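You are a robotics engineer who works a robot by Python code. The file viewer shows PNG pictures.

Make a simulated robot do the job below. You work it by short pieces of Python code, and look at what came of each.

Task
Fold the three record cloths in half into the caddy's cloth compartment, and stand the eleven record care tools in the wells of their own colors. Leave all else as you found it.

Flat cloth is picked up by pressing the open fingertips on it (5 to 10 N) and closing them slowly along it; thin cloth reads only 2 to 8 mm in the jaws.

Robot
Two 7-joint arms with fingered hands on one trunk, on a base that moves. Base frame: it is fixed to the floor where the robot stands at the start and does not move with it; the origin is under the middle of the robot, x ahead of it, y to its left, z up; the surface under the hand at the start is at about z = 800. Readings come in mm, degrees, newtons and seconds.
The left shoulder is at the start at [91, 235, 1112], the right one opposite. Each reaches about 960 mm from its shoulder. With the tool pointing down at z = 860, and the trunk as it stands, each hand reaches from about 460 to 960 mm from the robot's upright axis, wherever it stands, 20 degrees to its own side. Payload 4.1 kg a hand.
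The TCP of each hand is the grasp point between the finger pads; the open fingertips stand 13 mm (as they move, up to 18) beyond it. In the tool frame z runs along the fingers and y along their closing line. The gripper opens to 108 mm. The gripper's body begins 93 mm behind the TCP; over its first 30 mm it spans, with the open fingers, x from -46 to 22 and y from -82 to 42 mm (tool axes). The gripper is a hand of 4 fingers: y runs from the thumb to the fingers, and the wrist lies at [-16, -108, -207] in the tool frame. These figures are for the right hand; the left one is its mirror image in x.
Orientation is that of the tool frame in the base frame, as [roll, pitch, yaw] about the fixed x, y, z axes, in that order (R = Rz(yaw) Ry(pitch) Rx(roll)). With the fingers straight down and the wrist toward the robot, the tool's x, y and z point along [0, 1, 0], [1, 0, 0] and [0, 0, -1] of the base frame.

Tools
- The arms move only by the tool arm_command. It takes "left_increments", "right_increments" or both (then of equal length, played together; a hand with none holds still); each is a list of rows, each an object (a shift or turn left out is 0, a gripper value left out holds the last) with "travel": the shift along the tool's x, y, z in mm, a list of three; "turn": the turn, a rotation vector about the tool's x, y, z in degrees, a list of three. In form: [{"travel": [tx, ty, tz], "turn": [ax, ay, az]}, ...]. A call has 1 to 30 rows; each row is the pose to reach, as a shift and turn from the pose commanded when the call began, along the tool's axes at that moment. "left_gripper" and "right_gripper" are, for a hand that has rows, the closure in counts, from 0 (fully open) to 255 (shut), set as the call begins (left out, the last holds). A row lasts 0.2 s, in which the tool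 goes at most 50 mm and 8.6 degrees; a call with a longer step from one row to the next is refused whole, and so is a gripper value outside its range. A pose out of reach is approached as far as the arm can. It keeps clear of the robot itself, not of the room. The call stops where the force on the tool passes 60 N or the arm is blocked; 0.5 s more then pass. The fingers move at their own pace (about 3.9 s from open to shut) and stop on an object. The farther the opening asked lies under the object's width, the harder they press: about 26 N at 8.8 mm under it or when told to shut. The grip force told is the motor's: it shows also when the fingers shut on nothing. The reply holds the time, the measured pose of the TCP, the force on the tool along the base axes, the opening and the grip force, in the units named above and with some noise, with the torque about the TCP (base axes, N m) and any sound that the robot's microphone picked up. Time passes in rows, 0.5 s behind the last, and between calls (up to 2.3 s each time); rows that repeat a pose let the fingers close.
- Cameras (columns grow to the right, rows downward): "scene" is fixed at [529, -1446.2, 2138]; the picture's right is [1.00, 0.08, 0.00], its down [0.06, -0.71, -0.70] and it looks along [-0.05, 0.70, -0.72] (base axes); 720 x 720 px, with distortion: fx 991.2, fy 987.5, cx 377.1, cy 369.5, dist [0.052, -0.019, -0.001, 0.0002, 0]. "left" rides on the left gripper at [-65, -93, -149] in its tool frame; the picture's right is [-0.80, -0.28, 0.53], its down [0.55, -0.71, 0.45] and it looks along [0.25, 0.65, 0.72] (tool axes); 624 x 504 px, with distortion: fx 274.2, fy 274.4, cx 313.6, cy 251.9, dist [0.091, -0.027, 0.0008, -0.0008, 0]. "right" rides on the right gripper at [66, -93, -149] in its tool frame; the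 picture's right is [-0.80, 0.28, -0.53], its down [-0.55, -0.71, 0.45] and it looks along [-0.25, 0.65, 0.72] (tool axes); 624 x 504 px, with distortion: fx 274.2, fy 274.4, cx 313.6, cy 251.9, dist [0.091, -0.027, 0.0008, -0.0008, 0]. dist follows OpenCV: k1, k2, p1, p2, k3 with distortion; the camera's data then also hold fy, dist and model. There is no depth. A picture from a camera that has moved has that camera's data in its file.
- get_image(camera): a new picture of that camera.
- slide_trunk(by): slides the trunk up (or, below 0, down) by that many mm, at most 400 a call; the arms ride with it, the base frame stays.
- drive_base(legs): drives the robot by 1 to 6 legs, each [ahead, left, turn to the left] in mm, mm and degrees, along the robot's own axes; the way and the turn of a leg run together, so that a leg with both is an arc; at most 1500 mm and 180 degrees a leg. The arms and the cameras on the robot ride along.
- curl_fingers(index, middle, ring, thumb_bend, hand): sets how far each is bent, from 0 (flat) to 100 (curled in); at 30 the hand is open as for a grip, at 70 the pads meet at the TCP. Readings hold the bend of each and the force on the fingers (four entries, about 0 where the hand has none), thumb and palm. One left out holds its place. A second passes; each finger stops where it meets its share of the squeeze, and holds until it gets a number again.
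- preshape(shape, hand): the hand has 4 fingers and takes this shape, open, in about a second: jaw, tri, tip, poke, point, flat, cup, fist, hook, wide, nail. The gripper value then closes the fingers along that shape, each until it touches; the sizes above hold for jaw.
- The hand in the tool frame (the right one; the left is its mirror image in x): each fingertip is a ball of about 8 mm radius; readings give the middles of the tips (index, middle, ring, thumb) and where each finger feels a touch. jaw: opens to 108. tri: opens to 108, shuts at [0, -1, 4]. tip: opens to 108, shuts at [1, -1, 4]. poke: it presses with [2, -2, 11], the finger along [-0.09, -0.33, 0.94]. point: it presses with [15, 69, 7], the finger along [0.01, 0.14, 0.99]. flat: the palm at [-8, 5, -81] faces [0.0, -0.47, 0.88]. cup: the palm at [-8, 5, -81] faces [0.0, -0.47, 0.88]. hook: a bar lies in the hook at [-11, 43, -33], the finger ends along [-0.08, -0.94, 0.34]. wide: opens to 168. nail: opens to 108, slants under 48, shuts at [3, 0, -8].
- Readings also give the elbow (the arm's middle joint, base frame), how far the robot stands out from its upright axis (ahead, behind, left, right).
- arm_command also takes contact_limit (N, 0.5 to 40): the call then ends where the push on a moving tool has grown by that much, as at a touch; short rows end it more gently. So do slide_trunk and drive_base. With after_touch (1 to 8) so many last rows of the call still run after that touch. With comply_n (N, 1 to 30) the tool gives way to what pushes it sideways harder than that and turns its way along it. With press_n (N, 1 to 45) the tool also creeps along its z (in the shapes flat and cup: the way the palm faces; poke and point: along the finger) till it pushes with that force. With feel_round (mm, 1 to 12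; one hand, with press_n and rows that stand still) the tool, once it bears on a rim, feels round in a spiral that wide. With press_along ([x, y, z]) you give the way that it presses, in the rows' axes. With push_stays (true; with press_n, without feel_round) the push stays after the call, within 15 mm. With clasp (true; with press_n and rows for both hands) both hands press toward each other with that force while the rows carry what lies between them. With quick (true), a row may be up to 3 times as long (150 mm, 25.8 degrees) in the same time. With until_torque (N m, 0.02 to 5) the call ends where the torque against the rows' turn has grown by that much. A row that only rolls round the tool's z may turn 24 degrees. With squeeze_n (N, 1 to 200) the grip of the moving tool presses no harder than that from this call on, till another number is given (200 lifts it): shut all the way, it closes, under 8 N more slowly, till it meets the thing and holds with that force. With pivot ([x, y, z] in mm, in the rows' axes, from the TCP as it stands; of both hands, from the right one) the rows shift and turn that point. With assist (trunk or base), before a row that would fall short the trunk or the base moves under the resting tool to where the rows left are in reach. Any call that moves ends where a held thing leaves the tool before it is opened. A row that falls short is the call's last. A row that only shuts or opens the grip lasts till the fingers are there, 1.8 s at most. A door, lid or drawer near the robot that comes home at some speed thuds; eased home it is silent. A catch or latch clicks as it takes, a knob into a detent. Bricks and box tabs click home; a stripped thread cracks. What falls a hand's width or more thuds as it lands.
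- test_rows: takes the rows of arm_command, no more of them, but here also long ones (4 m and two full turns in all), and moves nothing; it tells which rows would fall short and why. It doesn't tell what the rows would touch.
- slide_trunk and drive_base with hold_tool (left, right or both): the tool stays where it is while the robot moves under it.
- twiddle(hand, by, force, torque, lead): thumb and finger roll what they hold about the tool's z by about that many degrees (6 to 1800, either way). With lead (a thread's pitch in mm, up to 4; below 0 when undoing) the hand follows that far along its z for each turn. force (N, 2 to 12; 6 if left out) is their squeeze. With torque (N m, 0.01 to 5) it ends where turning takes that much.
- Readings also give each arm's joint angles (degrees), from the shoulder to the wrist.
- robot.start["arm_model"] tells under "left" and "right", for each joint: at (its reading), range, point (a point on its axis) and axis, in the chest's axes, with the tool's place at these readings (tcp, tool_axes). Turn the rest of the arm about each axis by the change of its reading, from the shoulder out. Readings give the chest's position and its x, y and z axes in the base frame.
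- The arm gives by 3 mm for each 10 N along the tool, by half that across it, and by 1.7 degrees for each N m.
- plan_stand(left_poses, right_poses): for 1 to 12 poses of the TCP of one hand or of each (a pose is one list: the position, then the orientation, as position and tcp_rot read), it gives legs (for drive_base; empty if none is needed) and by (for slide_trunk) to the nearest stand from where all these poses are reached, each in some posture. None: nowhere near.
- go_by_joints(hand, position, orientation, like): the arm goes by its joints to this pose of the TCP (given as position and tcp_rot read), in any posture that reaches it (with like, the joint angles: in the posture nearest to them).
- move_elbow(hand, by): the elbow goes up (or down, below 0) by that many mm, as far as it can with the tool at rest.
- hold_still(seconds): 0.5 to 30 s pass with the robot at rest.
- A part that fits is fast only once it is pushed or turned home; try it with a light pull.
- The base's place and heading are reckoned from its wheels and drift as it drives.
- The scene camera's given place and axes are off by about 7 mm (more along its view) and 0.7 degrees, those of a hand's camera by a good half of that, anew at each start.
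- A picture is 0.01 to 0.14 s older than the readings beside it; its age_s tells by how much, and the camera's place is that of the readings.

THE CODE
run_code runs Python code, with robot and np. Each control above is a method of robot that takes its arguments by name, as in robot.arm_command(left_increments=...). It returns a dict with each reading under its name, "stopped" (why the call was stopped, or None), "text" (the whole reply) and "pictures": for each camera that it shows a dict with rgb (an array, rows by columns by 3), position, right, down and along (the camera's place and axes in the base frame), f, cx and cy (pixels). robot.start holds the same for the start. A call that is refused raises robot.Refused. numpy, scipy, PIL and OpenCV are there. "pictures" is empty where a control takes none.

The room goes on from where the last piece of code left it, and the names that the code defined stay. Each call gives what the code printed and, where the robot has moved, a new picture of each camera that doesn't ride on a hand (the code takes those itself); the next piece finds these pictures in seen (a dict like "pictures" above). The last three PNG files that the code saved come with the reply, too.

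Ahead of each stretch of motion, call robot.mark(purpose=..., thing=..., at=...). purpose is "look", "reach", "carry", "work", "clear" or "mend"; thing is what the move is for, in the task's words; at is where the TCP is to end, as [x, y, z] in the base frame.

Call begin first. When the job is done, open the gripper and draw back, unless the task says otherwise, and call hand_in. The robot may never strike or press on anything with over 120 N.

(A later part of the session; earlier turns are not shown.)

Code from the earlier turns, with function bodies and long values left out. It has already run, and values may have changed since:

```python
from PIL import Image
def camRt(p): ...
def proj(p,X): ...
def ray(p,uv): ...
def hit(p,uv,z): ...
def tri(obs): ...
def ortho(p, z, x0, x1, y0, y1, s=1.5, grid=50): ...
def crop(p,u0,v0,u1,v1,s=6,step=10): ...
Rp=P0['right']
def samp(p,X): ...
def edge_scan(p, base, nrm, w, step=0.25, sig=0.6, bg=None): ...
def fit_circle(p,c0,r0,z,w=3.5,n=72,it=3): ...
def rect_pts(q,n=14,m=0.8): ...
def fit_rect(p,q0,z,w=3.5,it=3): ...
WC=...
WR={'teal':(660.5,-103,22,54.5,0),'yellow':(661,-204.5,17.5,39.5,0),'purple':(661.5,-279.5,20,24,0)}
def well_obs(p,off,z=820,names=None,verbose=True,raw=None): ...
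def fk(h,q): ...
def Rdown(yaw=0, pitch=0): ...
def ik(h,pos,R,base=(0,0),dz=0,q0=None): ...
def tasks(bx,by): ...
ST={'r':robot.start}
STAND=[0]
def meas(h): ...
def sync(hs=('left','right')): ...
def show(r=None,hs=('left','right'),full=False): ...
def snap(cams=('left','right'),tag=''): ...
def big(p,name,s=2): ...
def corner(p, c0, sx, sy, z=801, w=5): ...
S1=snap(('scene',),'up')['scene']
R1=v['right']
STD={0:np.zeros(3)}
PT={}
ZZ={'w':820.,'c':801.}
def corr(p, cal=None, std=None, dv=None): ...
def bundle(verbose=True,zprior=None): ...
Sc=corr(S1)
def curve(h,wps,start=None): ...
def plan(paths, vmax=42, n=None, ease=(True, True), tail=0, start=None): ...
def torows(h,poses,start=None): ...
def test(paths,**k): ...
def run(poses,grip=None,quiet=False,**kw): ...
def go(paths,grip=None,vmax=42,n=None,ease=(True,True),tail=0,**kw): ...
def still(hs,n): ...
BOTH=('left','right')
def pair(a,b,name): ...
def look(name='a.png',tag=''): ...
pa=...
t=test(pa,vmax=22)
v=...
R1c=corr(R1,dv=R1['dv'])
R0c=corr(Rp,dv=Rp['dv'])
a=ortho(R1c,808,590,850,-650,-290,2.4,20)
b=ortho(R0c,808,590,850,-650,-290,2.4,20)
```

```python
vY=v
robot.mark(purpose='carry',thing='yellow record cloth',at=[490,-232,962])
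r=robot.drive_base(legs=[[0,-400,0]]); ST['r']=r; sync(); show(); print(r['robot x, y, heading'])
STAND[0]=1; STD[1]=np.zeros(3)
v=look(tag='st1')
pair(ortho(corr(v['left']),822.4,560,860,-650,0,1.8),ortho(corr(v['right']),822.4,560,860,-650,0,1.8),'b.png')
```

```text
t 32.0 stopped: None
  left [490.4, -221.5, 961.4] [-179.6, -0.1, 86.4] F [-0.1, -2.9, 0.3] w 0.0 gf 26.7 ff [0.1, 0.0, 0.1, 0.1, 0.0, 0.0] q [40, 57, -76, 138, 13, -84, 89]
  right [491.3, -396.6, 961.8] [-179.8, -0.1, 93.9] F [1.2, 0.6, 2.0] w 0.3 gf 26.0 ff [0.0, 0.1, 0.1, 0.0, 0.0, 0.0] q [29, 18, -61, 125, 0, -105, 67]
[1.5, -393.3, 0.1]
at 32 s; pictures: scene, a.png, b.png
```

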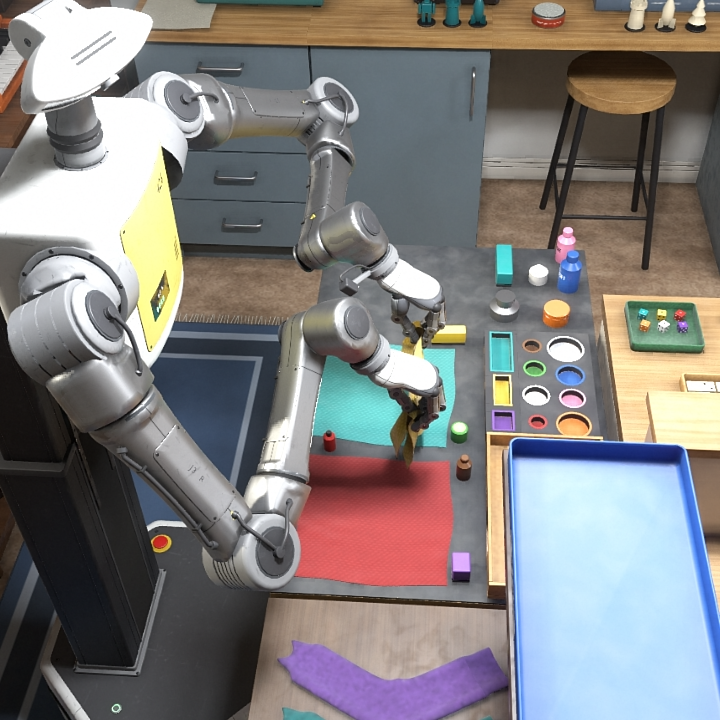

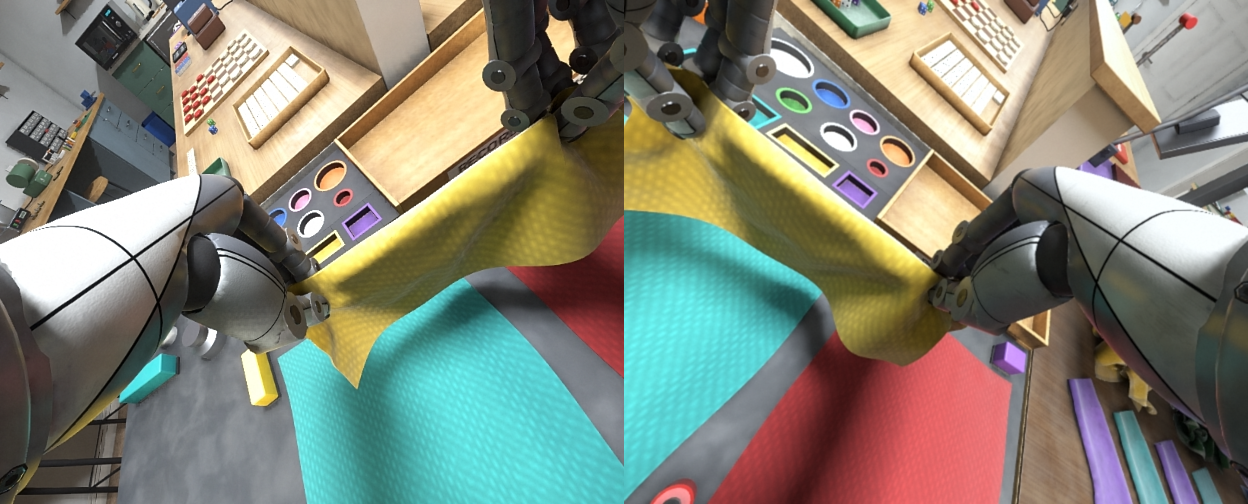

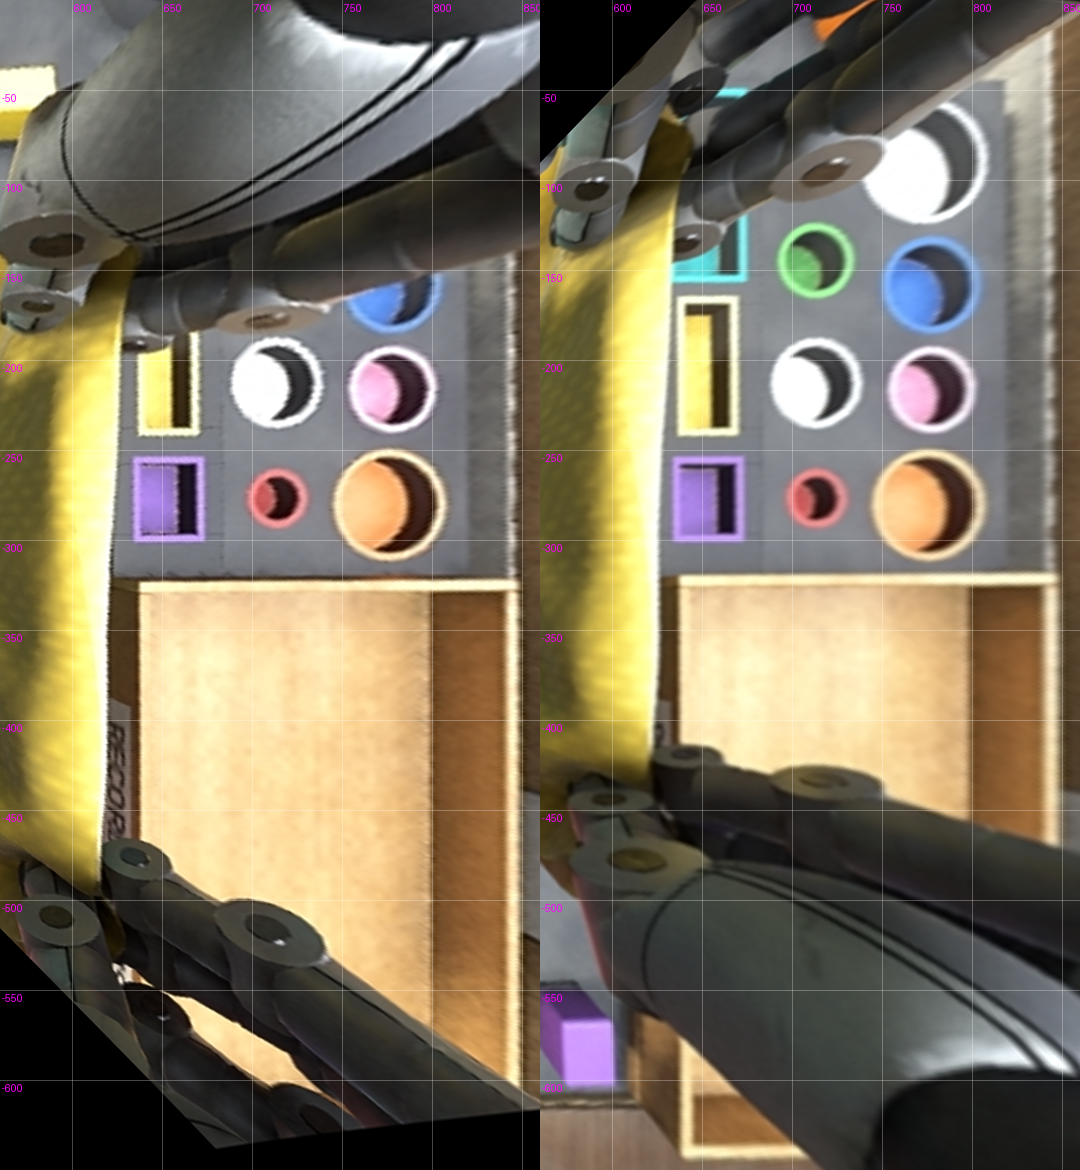

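```python
DONE=set()
def add_wells(p,names=None,verbose=False,tol=3.0):
    q=corr(p); z=ZZ['w']; got=[]
    for k in list(WC)+list(WR):
        if (names and k not in names) or k in DONE: continue
        c0=PT['w_'+k][:2]
        if k in WC:
            r0=WC[k][2]-0.3; f=fit_circle(q,c0,r0,z)
            if f is None: continue
            c,rr,e=f; a=np.linspace(0,2*np.pi,48,endpoint=False);N=np.c_[np.cos(a),np.sin(a),0*a]
            t,g,ok=edge_scan(q,np.r_[c,z]+N*rr,N,2.5); good=np.mean((np.abs(t)<0.9)&ok&(g>6)); dim=abs(rr-r0)
        else:
            q0=np.array(WR[k],float);q0[:2]=c0;q0[2:4]-=0.2; f=fit_rect(q,q0,z)
            if f is None: continue
            c=f[0][:2];e=f[1];B,N=rect_pts(f[0]);t,g,ok=edge_scan(q,np.c_[B,np.full(len(B),z)],np.c_[N,0*N[:,0]],2.5); good=np.mean((np.abs(t)<0.9)&ok&(g>6)); dim=np.abs(f[0][2:4]-q0[2:4]).max()
        okk=good>0.86 and dim<0.9 and np.linalg.norm(c-c0)<tol
        if verbose: print(k,np.round(c-c0,1),round(good,2),round(dim,2),okk)
        if okk: p['obs']['w_'+k]=proj(q,np.r_[c,z][None])[0]; got.append((k,np.round(c-c0,1).tolist()))
    print(p['cam'],p['tag'],got)
add_wells(v['left'],tol=5);add_wells(v['right'],tol=5);add_wells(vY['left']);add_wells(vY['right'])
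bundle(zprior=(801,1))
pa={'left':[((570,-330,975),Rdown(-4)),((645,-386,965),Rdown(-4)),((649,-386,925),Rdown(-4))],'right':[((570,-505,975),Rdown(4)),((645,-561,965),Rdown(4)),((649,-561,925),Rdown(4))]}
def lay(x0,zf,yl,yr,L=100):
    W=[(x0+15,zf+L-2,-2),(x0+46,zf+L-28,-7),(x0+78,zf+L-56,-12),(x0+102,zf+22,-15)]
    return {'left':[((x,yl,z),Rdown(-4,p)) for x,z,p in W],'right':[((x,yr,z),Rdown(4,p)) for x,z,p in W]}
pl=lay(649,808,-386,-561)
test({h:pa[h]+pl[h] for h in BOTH},vmax=25)
```

```text
left st1 [('white', [0.4, 1.9]), ('red', [0.4, 1.6]), ('pink', [0.4, 1.7]), ('orange', [0.3, 1.5]), ('purple', [0.0, 1.8])]
right st1 [('green', [0.1, 1.7]), ('white', [0.2, 1.8]), ('red', [-0.1, 1.7]), ('blue', [0.4, 1.7]), ('pink', [0.0, 1.4]), ('orange', [-0.2, 1.4]), ('yellow', [0.0, 1.9]), ('purple', [-0.2, 1.9])]
left  [('brown', [0.6, -0.8]), ('silver', [0.5, -0.7])]
right  [('purple', [-0.6, 0.9])]
0 scene start 10 rms px 0.05 worst w_teal 0.10 []
1 left start 7 rms px 0.05 worst c_Y_fr 0.14 [-0.    0.01  0.01  0.1  -0.09  0.07]
2 right start 13 rms px 0.06 worst c_T_fr 0.17 [-0.01  0.02  0.    0.01  0.13 -0.08]
3 left up 10 rms px 0.12 worst c_Y_fl 0.41 [-0.   -0.01  0.01 -0.03 -0.04  0.09]
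4 right up 14 rms px 0.06 worst c_R_fr 0.21 [ 0.02  0.   -0.   -0.06 -0.02  0.05]
5 scene up 21 rms px 0.17 worst c_Y_fl 0.88 []
21 left  2 rms px 0.04 worst w_brown 0.06 [ 0.02  0.01 -0.01 -0.01  0.09 -0.07]
22 right  1 rms px 0.02 worst w_purple 0.03 [ 0.   -0.02  0.   -0.   -0.06  0.07]
24 left st1 5 rms px 0.04 worst w_red 0.09 [-0.   -0.01 -0.01  0.01 -0.01 -0.03]
25 right st1 8 rms px 0.05 worst w_blue 0.08 [ 0.01  0.01  0.01 -0.01  0.01 -0.06]
scene [-0.08  0.22 -0.59 -0.2   0.7   0.91] +- [0.12 0.13 0.16 4.32 4.01 3.94]
left [ 0.15  0.1   0.17 -0.31 -2.86 -0.23] +- [0.14 0.14 0.12 1.89 1.9  1.67]
right [ 0.22  0.14  0.17 -2.07  1.09 -1.27] +- [0.13 0.13 0.1  1.81 1.85 1.58]
{'w': np.float64(822.7704064059075), 'c': np.float64(800.9027298692733)} [1.15 0.92] {0: array([0., 0., 0.]), 1: array([ 0.0867707 , -1.73382786,  0.14892488])}
c_R_fl [ 561.4 -358.8  800.9] [2.2 2.  0.9]
c_R_fr [ 563.  -608.1  800.9] [2.4 2.2 0.9]
c_R_nl [ 309.1 -359.1  800.9] [2.3 2.4 0.9]
c_R_nr [ 310.3 -606.2  800.9] [2.5 2.3 0.9]
c_T_fl [566.1 -81.8 800.9] [2.3 2.6 0.9]
c_T_fr [ 554.1 -329.1  800.9] [2.1 2.  0.9]
c_T_nl [314.1 -68.2 800.9] [2.3 2.6 0.9]
c_T_nr [ 302.9 -315.8  800.9] [2.3 2.4 0.9]
c_Y_fl [556.5 211.8 800.9] [2.1 2.3 0.9]
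c_Y_fr [558.8 -37.4 800.9] [2.  2.  0.9]
c_Y_nl [306.5 208.6 800.9] [2.5 3.1 0.9]
c_Y_nr [307.1 -38.2 800.9] [2.3 2.7 0.9]
w_blue [ 776.9 -159.8  822.8] [2.1 2.1 1.2]
w_brown [710.1 -86.3 822.8] [2.1 2.1 1.2]
w_green [ 712.6 -146.4  822.8] [2.1 2.1 1.2]
w_orange [ 775.7 -281.9  822.8] [2.2 2.1 1.2]
w_pink [ 777.2 -217.9  822.8] [2.2 2.1 1.2]
w_purple [ 653.4 -279.   822.8] [2.1 2.  1.2]
w_red [ 713.5 -278.5  822.8] [2.1 2.  1.2]
w_silver [772.3 -90.8 822.8] [2.1 2.1 1.2]
w_teal [ 652.1 -105.   822.8] [2.  2.  1.2]
w_white [ 713.  -214.4  822.8] [2.1 2.1 1.2]
w_yellow [ 652.7 -205.1  822.8] [2.  2.  1.2]
19 rows: every row is in reach
left fingertips at the last pose, as now bent (base frame): [[760.0, -394.0, 822.0], [757.0, -376.0, 825.0], [753.0, -358.0, 830.0], [749.0, -388.0, 830.0]]
right fingertips at the last pose, as now bent (base frame): [[759.0, -550.0, 821.0], [761.0, -569.0, 824.0], [757.0, -588.0, 828.0], [753.0, -558.0, 829.0]]
at 32 s; pictures: scene
```

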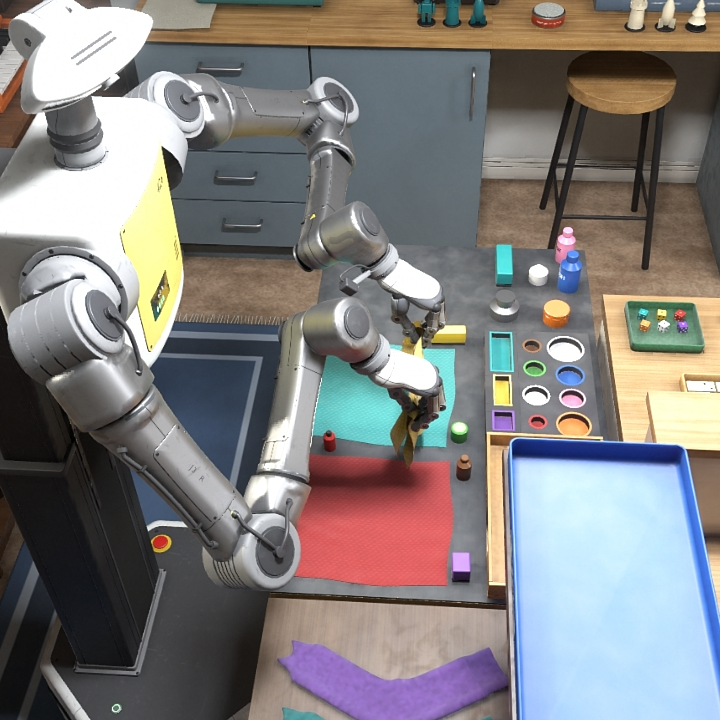

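```python
crop(R1,400,60,624,420,4,20).save('a.png'); crop(v['right'],440,60,624,300,4,20).save('b.png'); crop(S1,470,420,560,720,4,20).save('c.png')
```

```text
at 32 s; pictures: a.png, b.png, c.png
```

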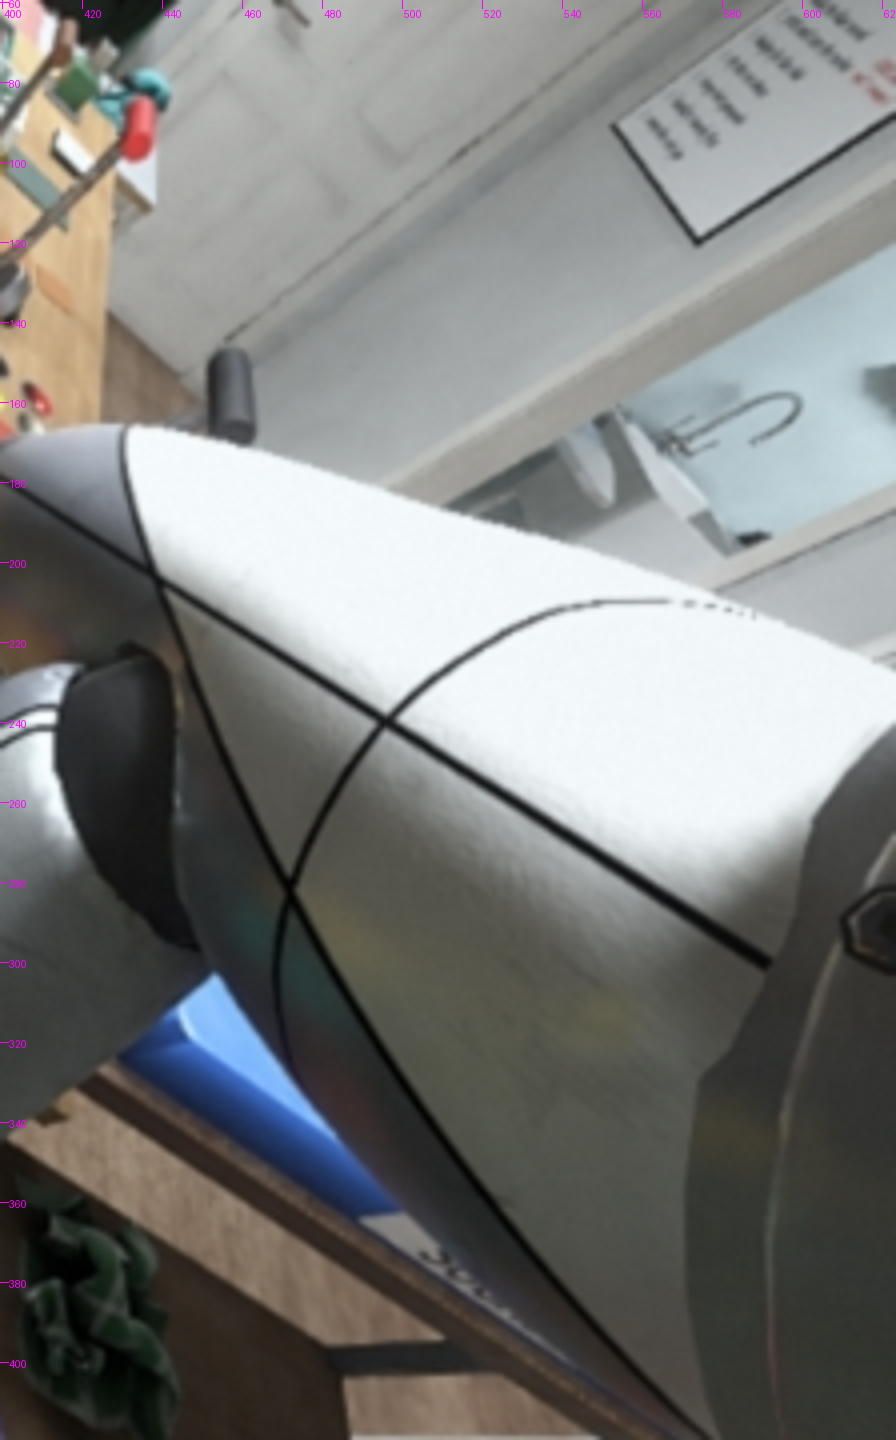

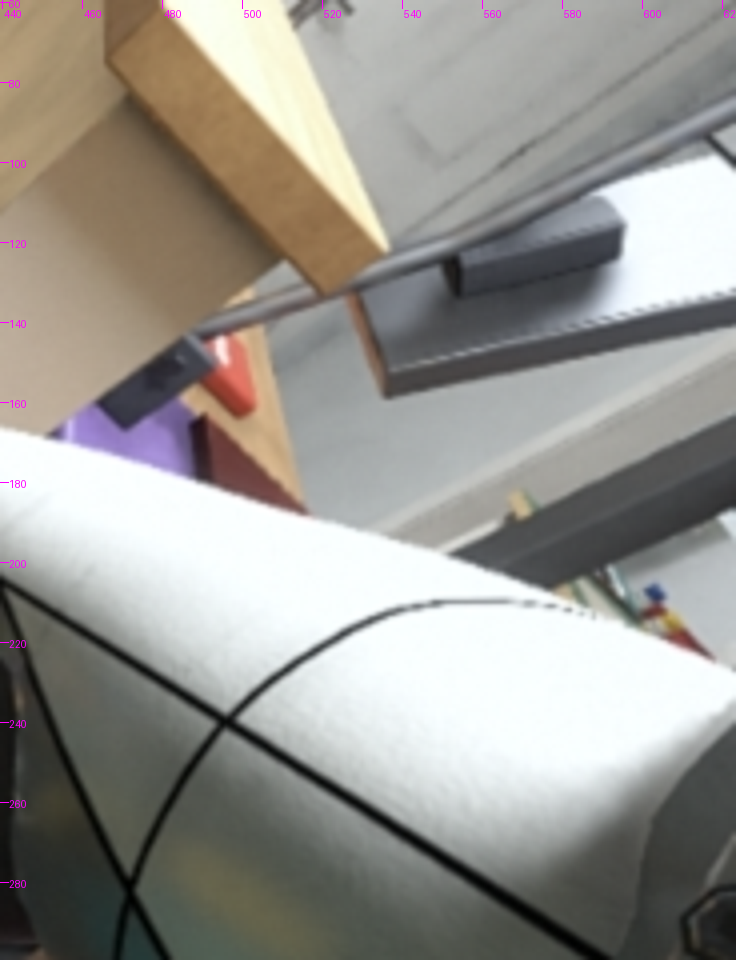

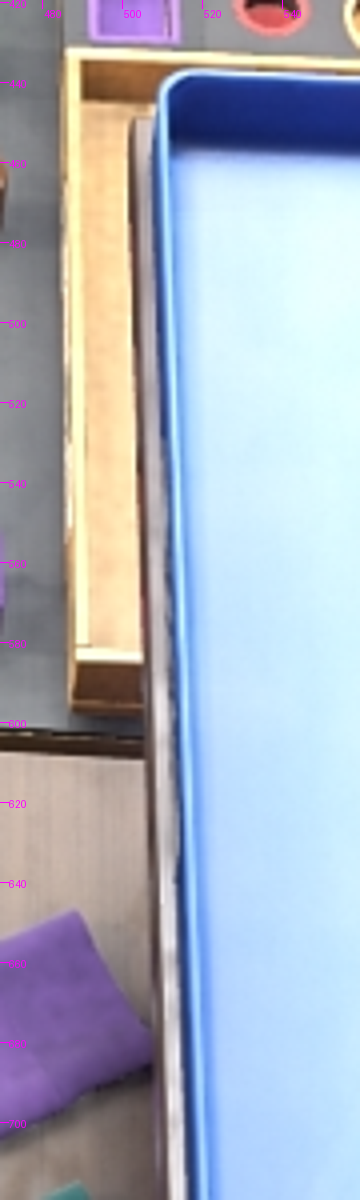

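```python
def line_ray(pl,a,b,ps,uv):
    t,d=ray(pl,[a,b]);n=np.cross(d[0],d[1]);t2,d2=ray(ps,uv);d2=d2[0]
    return t2+d2*((t-t2)@n)/(d2@n)
print('top',line_ray(R1c,(422,325),(570,419),Sc,(503.5,449)))
print('bottom',line_ray(R1c,(418,332),(556,419),Sc,(502,456)))
for uv in [(555,146),(568,137)]:
    t,d=ray(R0c,uv);print(t+d[0]*(815-t[0])/d[0][0])
for h,pos,R in [('right',*pa['right'][1]),('right',*pl['right'][1]),('right',*pl['right'][3]),('right',(770,-561,900),Rdown(4,-15))]:
    q,e,mg,pts=ik(h,pos,R,(0,-393),230,q0=[45,28,-68,70,25,-50,62]);print(np.round(q),np.round(pts[3]),np.round(pts[5]))
```

```text
top [ 619.63056504 -642.69669543 1177.32381509]
bottom [ 619.29728865 -638.91227521 1158.86002018]
[ 815.         -629.09209333 1161.99078369]
[ 815.         -627.80035215 1176.06690502]
[ 44.  48. -62. 114.  26. -74.  70.] [ 344. -864. 1159.] [ 538. -585. 1172.]
[ 47.  40. -65.  92.  33. -64.  63.] [ 369. -817. 1140.] [ 614. -583. 1099.]
[ 53.  28. -65.  64.  46. -59.  46.] [ 408. -738. 1139.] [ 701. -581. 1058.]
[ 57.  31. -62.  68.  50. -65.  45.] [ 424. -746. 1172.] [ 720. -581. 1128.]
at 32 s; pictures: none, as the robot has not moved
```

```python
def shelf_clear(r=None):
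    r=r or ST['r']; q=r['right_joint angles']; p,R,pts,_=fk('right',q)
    C=np.array(r['chest axes']).T; P=(C@pts.T).T+r['chest position']+[8,0,0]
    seg=np.linspace(P[3],P[5],30); lo=np.array([619,-1200,1158]);hi=np.array([830,-628,1220])
    return round(float(np.linalg.norm(seg-np.clip(seg,lo,hi),axis=1).min()))
yl,yr=-382,-557
pa={'left':[((570,-330,972),Rdown(-4)),((640,yl,962),Rdown(-4)),((650,yl,922),Rdown(-4))],'right':[((570,-505,972),Rdown(4)),((640,yr,962),Rdown(4)),((650,yr,922),Rdown(4))]}
robot.mark(purpose='carry',thing='yellow record cloth',at=[650,yl,922])
go(pa,vmax=26); print(shelf_clear())
v=look(tag='over'); crop(v['scene'],400,300,560,620,4,20).save('c.png')
```

```text
err left [-0.3 -1.3  0. ] [ 0.2  0.1 -0.1]
  err right [-0.2 -1.  -0.4] [ 0.1  0.2 -0.1]
t 35.3 stopped: None
  left [649.7, -383.3, 922.0] [-179.9, -0.2, 85.9] F [0.6, -2.3, 0.1] w 0.0 gf 25.6 ff [0.1, 0.0, 0.0, 0.1, 0.1, 0.0] q [55, 29, -76, 100, 22, -77, 84]
  right [649.8, -558.0, 921.6] [-179.8, -0.1, 93.9] F [-0.1, 2.0, 2.3] w 0.3 gf 25.9 ff [0.0, 0.0, 0.0, 0.0, 0.0, 0.0] q [30, 34, -44, 107, 16, -78, 52]
   > left joints allow a turn about the tool's z of: [60.0, -40.0]
   > right joints allow a turn about the tool's z of: [30.0, -220.0]
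93
at 35 s; pictures: scene, a.png, c.png
```

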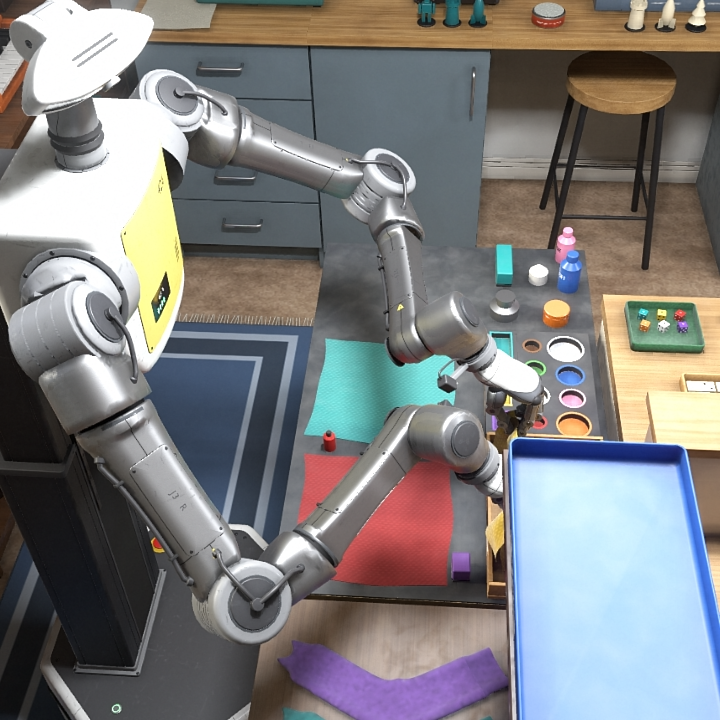

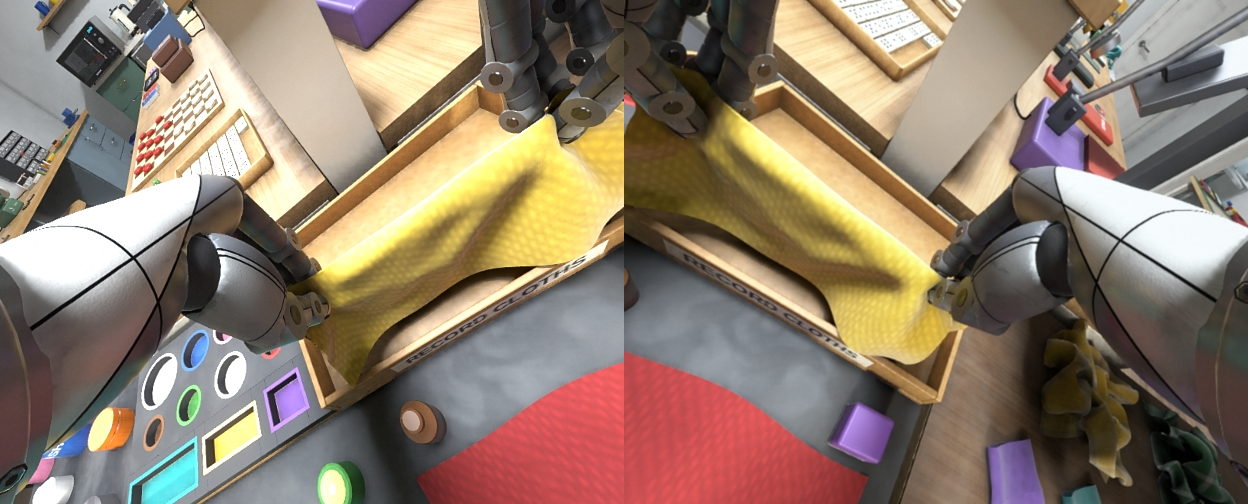

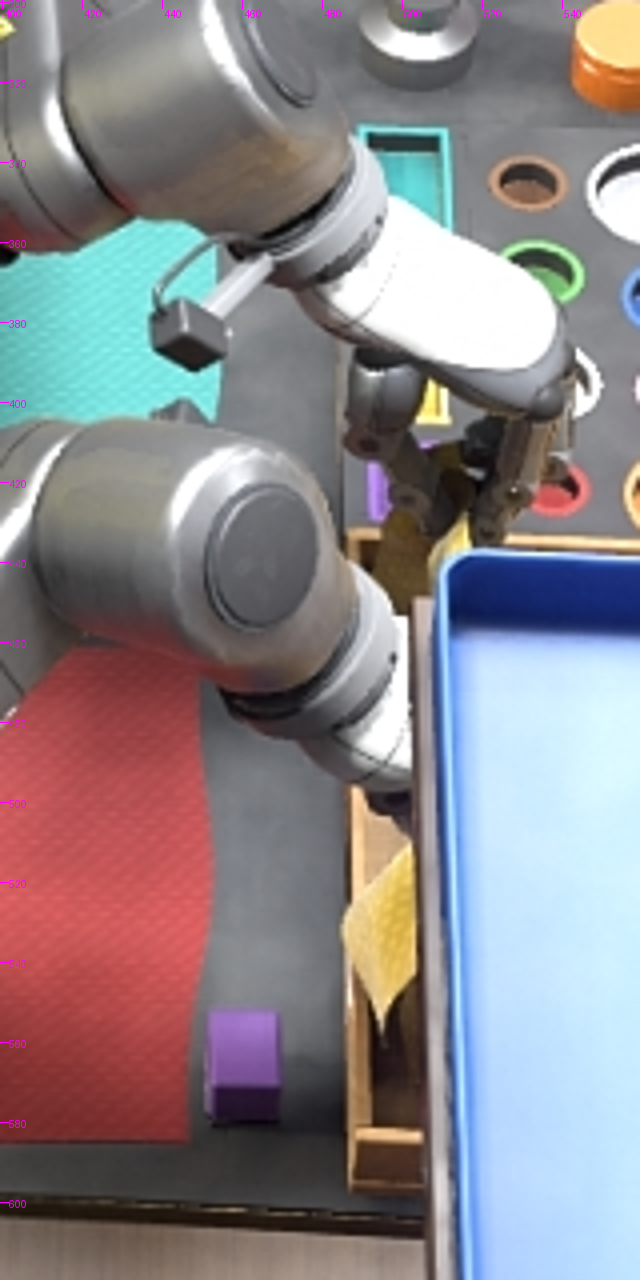

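```python
def lay(x0,zf,yl,yr,L=100):
    W=[(x0+15,zf+L-2,0),(x0+46,zf+L-30,-3),(x0+78,zf+L-58,-6),(x0+102,zf+22,-9)]
    return {'left':[((x,yl,z),Rdown(-4,p)) for x,z,p in W],'right':[((x,yr,z),Rdown(4,p)) for x,z,p in W]}
robot.mark(purpose='work',thing='yellow record cloth',at=[754,yl,830])
go(lay(652,808,yl,yr),vmax=16); print(shelf_clear())
v=look(tag='laid'); big(v['left'],'b.png');big(v['right'],'c.png')
```

```text
err left [ 0.8 -1.7  0.8] [ 0.1  0.1 -0.1]
  err right [ 0.4 -0.9  0.7] [ 0.2 -0.1  0.1]
t 38.1 stopped: None
  left [754.8, -383.7, 830.8] [-170.9, -0.1, 85.9] F [-0.4, -2.9, 1.0] w 0.0 gf 25.7 ff [0.1, 0.0, 0.0, 0.1, 0.0, 0.1] q [60, 14, -77, 58, 39, -56, 65]
  right [754.4, -557.9, 830.7] [-171.1, -0.2, 94.1] F [-1.2, 1.5, 3.4] w 0.3 gf 25.9 ff [0.0, 0.1, 0.1, 0.0, 0.0, 0.0] q [43, 23, -46, 68, 28, -62, 41]
   > left joints allow a turn about the tool's z of: [40.0, -30.0]
   > right joints allow a turn about the tool's z of: [20.0, -60.0]
100
at 38 s; pictures: scene, a.png, b.png, c.png
```

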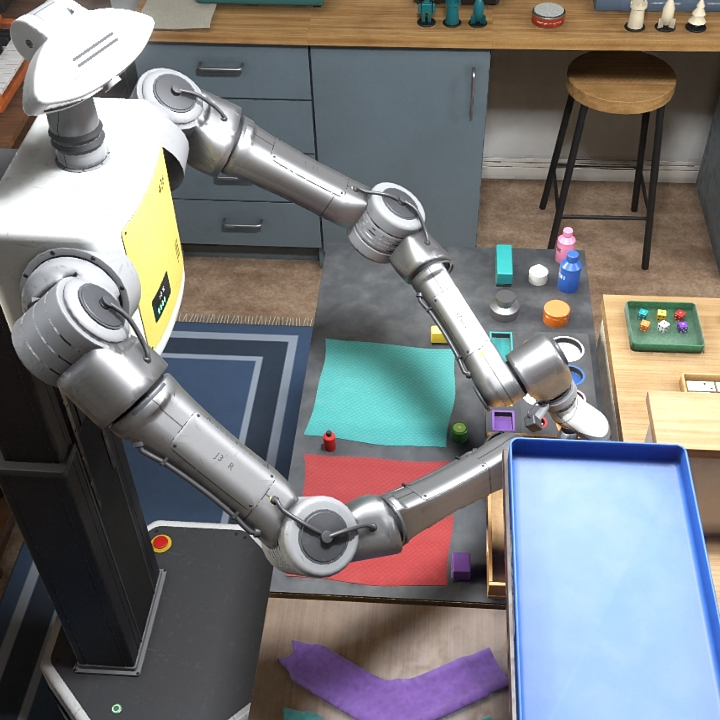

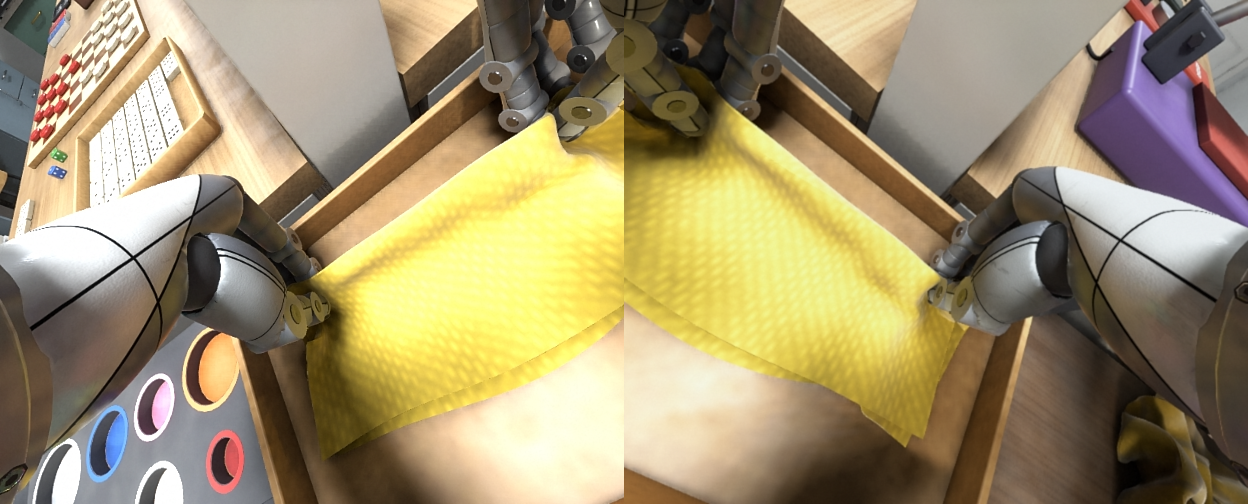

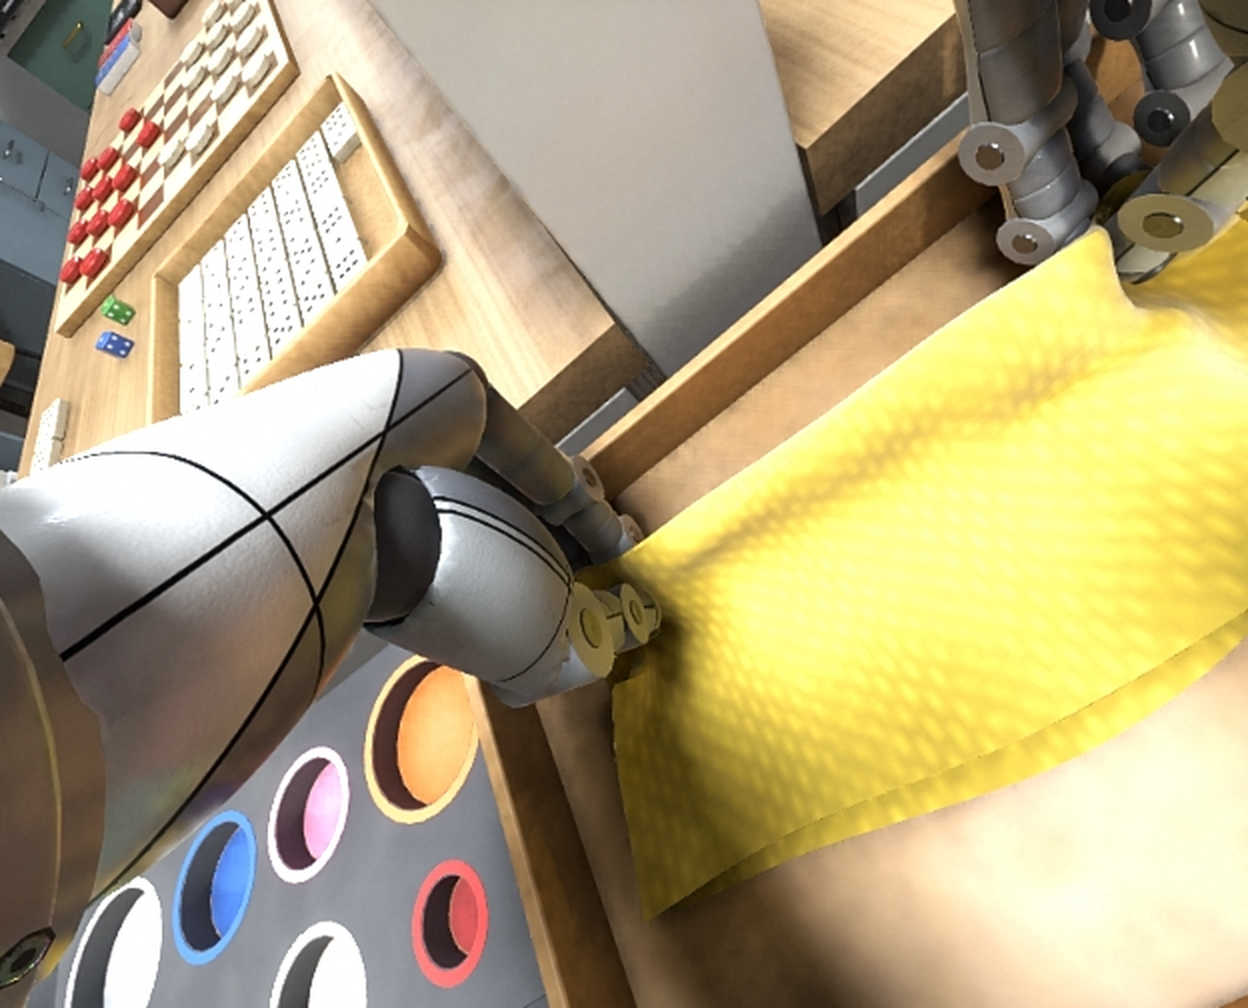

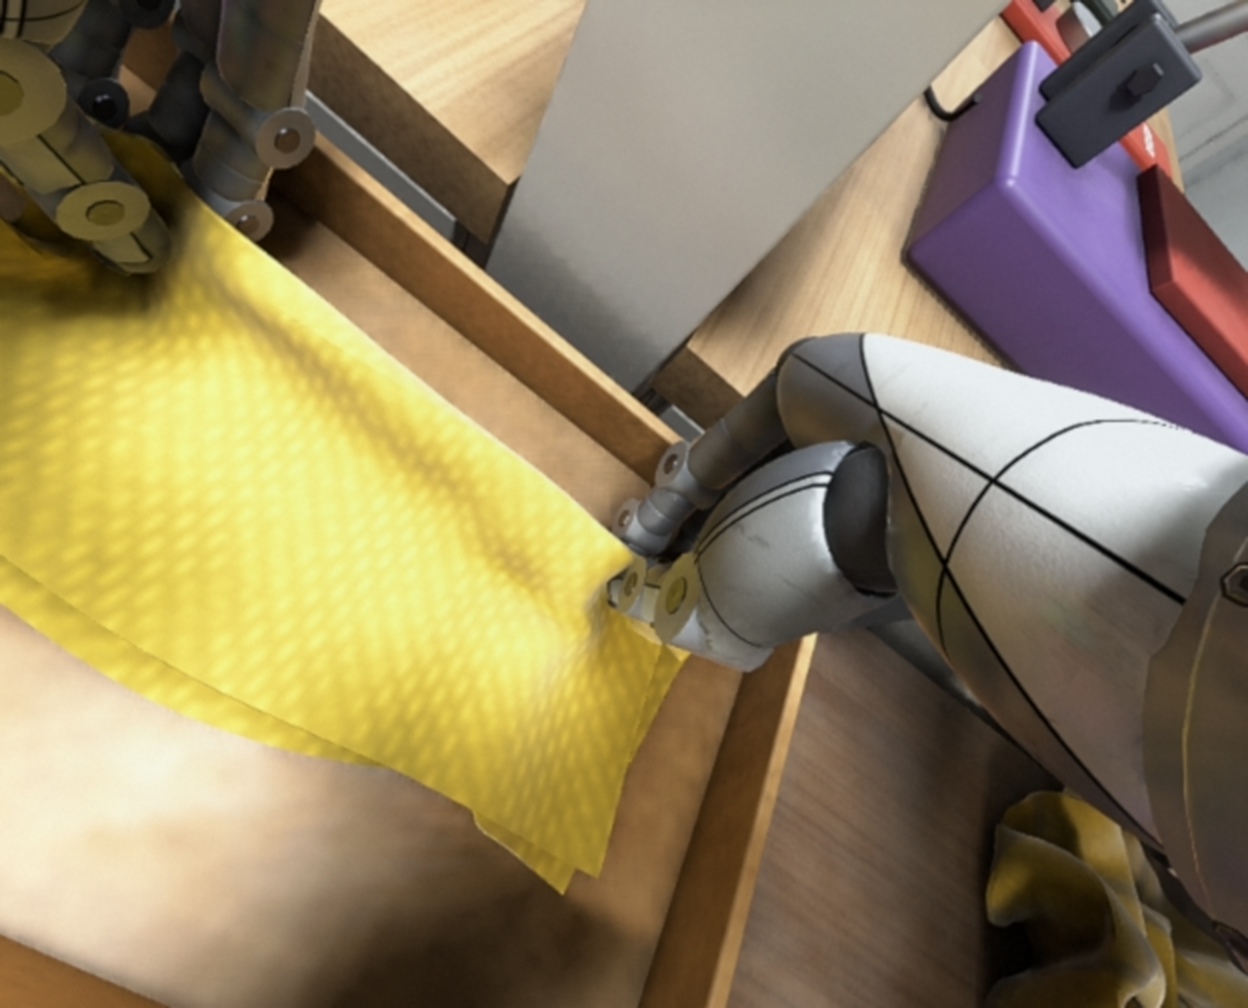

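```python
def release(x,z,yl,yr):
    ps=still(BOTH,4)
    up=plan({h:[((x+8,y,z+22),Rdown(s,-9)),((x+8,y,z+50),Rdown(s,-5)),((x-25,y,z+90),Rdown(s,0))] for h,y,s in(('left',yl,-4),('right',yr,4))},vmax=16)
    return {h:ps[h]+up[h] for h in BOTH}
robot.mark(purpose='clear',thing='yellow record cloth',at=[729,yl,920])
run(release(754,830,yl,yr),grip={'left':165,'right':165}); print(shelf_clear())
v=look(tag='rel'); big(v['left'],'b.png');big(v['right'],'c.png')
```

```text
err left [-0.1 -0.4  0.3] [-0.1  0.2  0.2]
  err right [-0.5  0.3 -0.5] [ 0.2  0.3 -0.1]
t 42.5 stopped: None
  left [728.9, -382.4, 920.3] [-179.8, 0.1, 86.2] F [0.5, -0.3, -0.6] w 36.7 gf 0.2 ff [0.0, 0.1, 0.1, 0.1, 0.1, 0.0] q [60, 25, -76, 84, 28, -67, 78]
  right [728.5, -556.7, 919.5] [-179.7, -0.2, 93.9] F [0.3, -1.8, 2.4] w 39.7 gf 0.0 ff [0.0, 0.1, 0.0, 0.0, 0.0, 0.0] q [38, 30, -44, 91, 21, -71, 48]
   > left joints allow a turn about the tool's z of: [50.0, -40.0]
   > right joints allow a turn about the tool's z of: [30.0, -110.0]
50
at 43 s; pictures: scene, a.png, b.png, c.png
```

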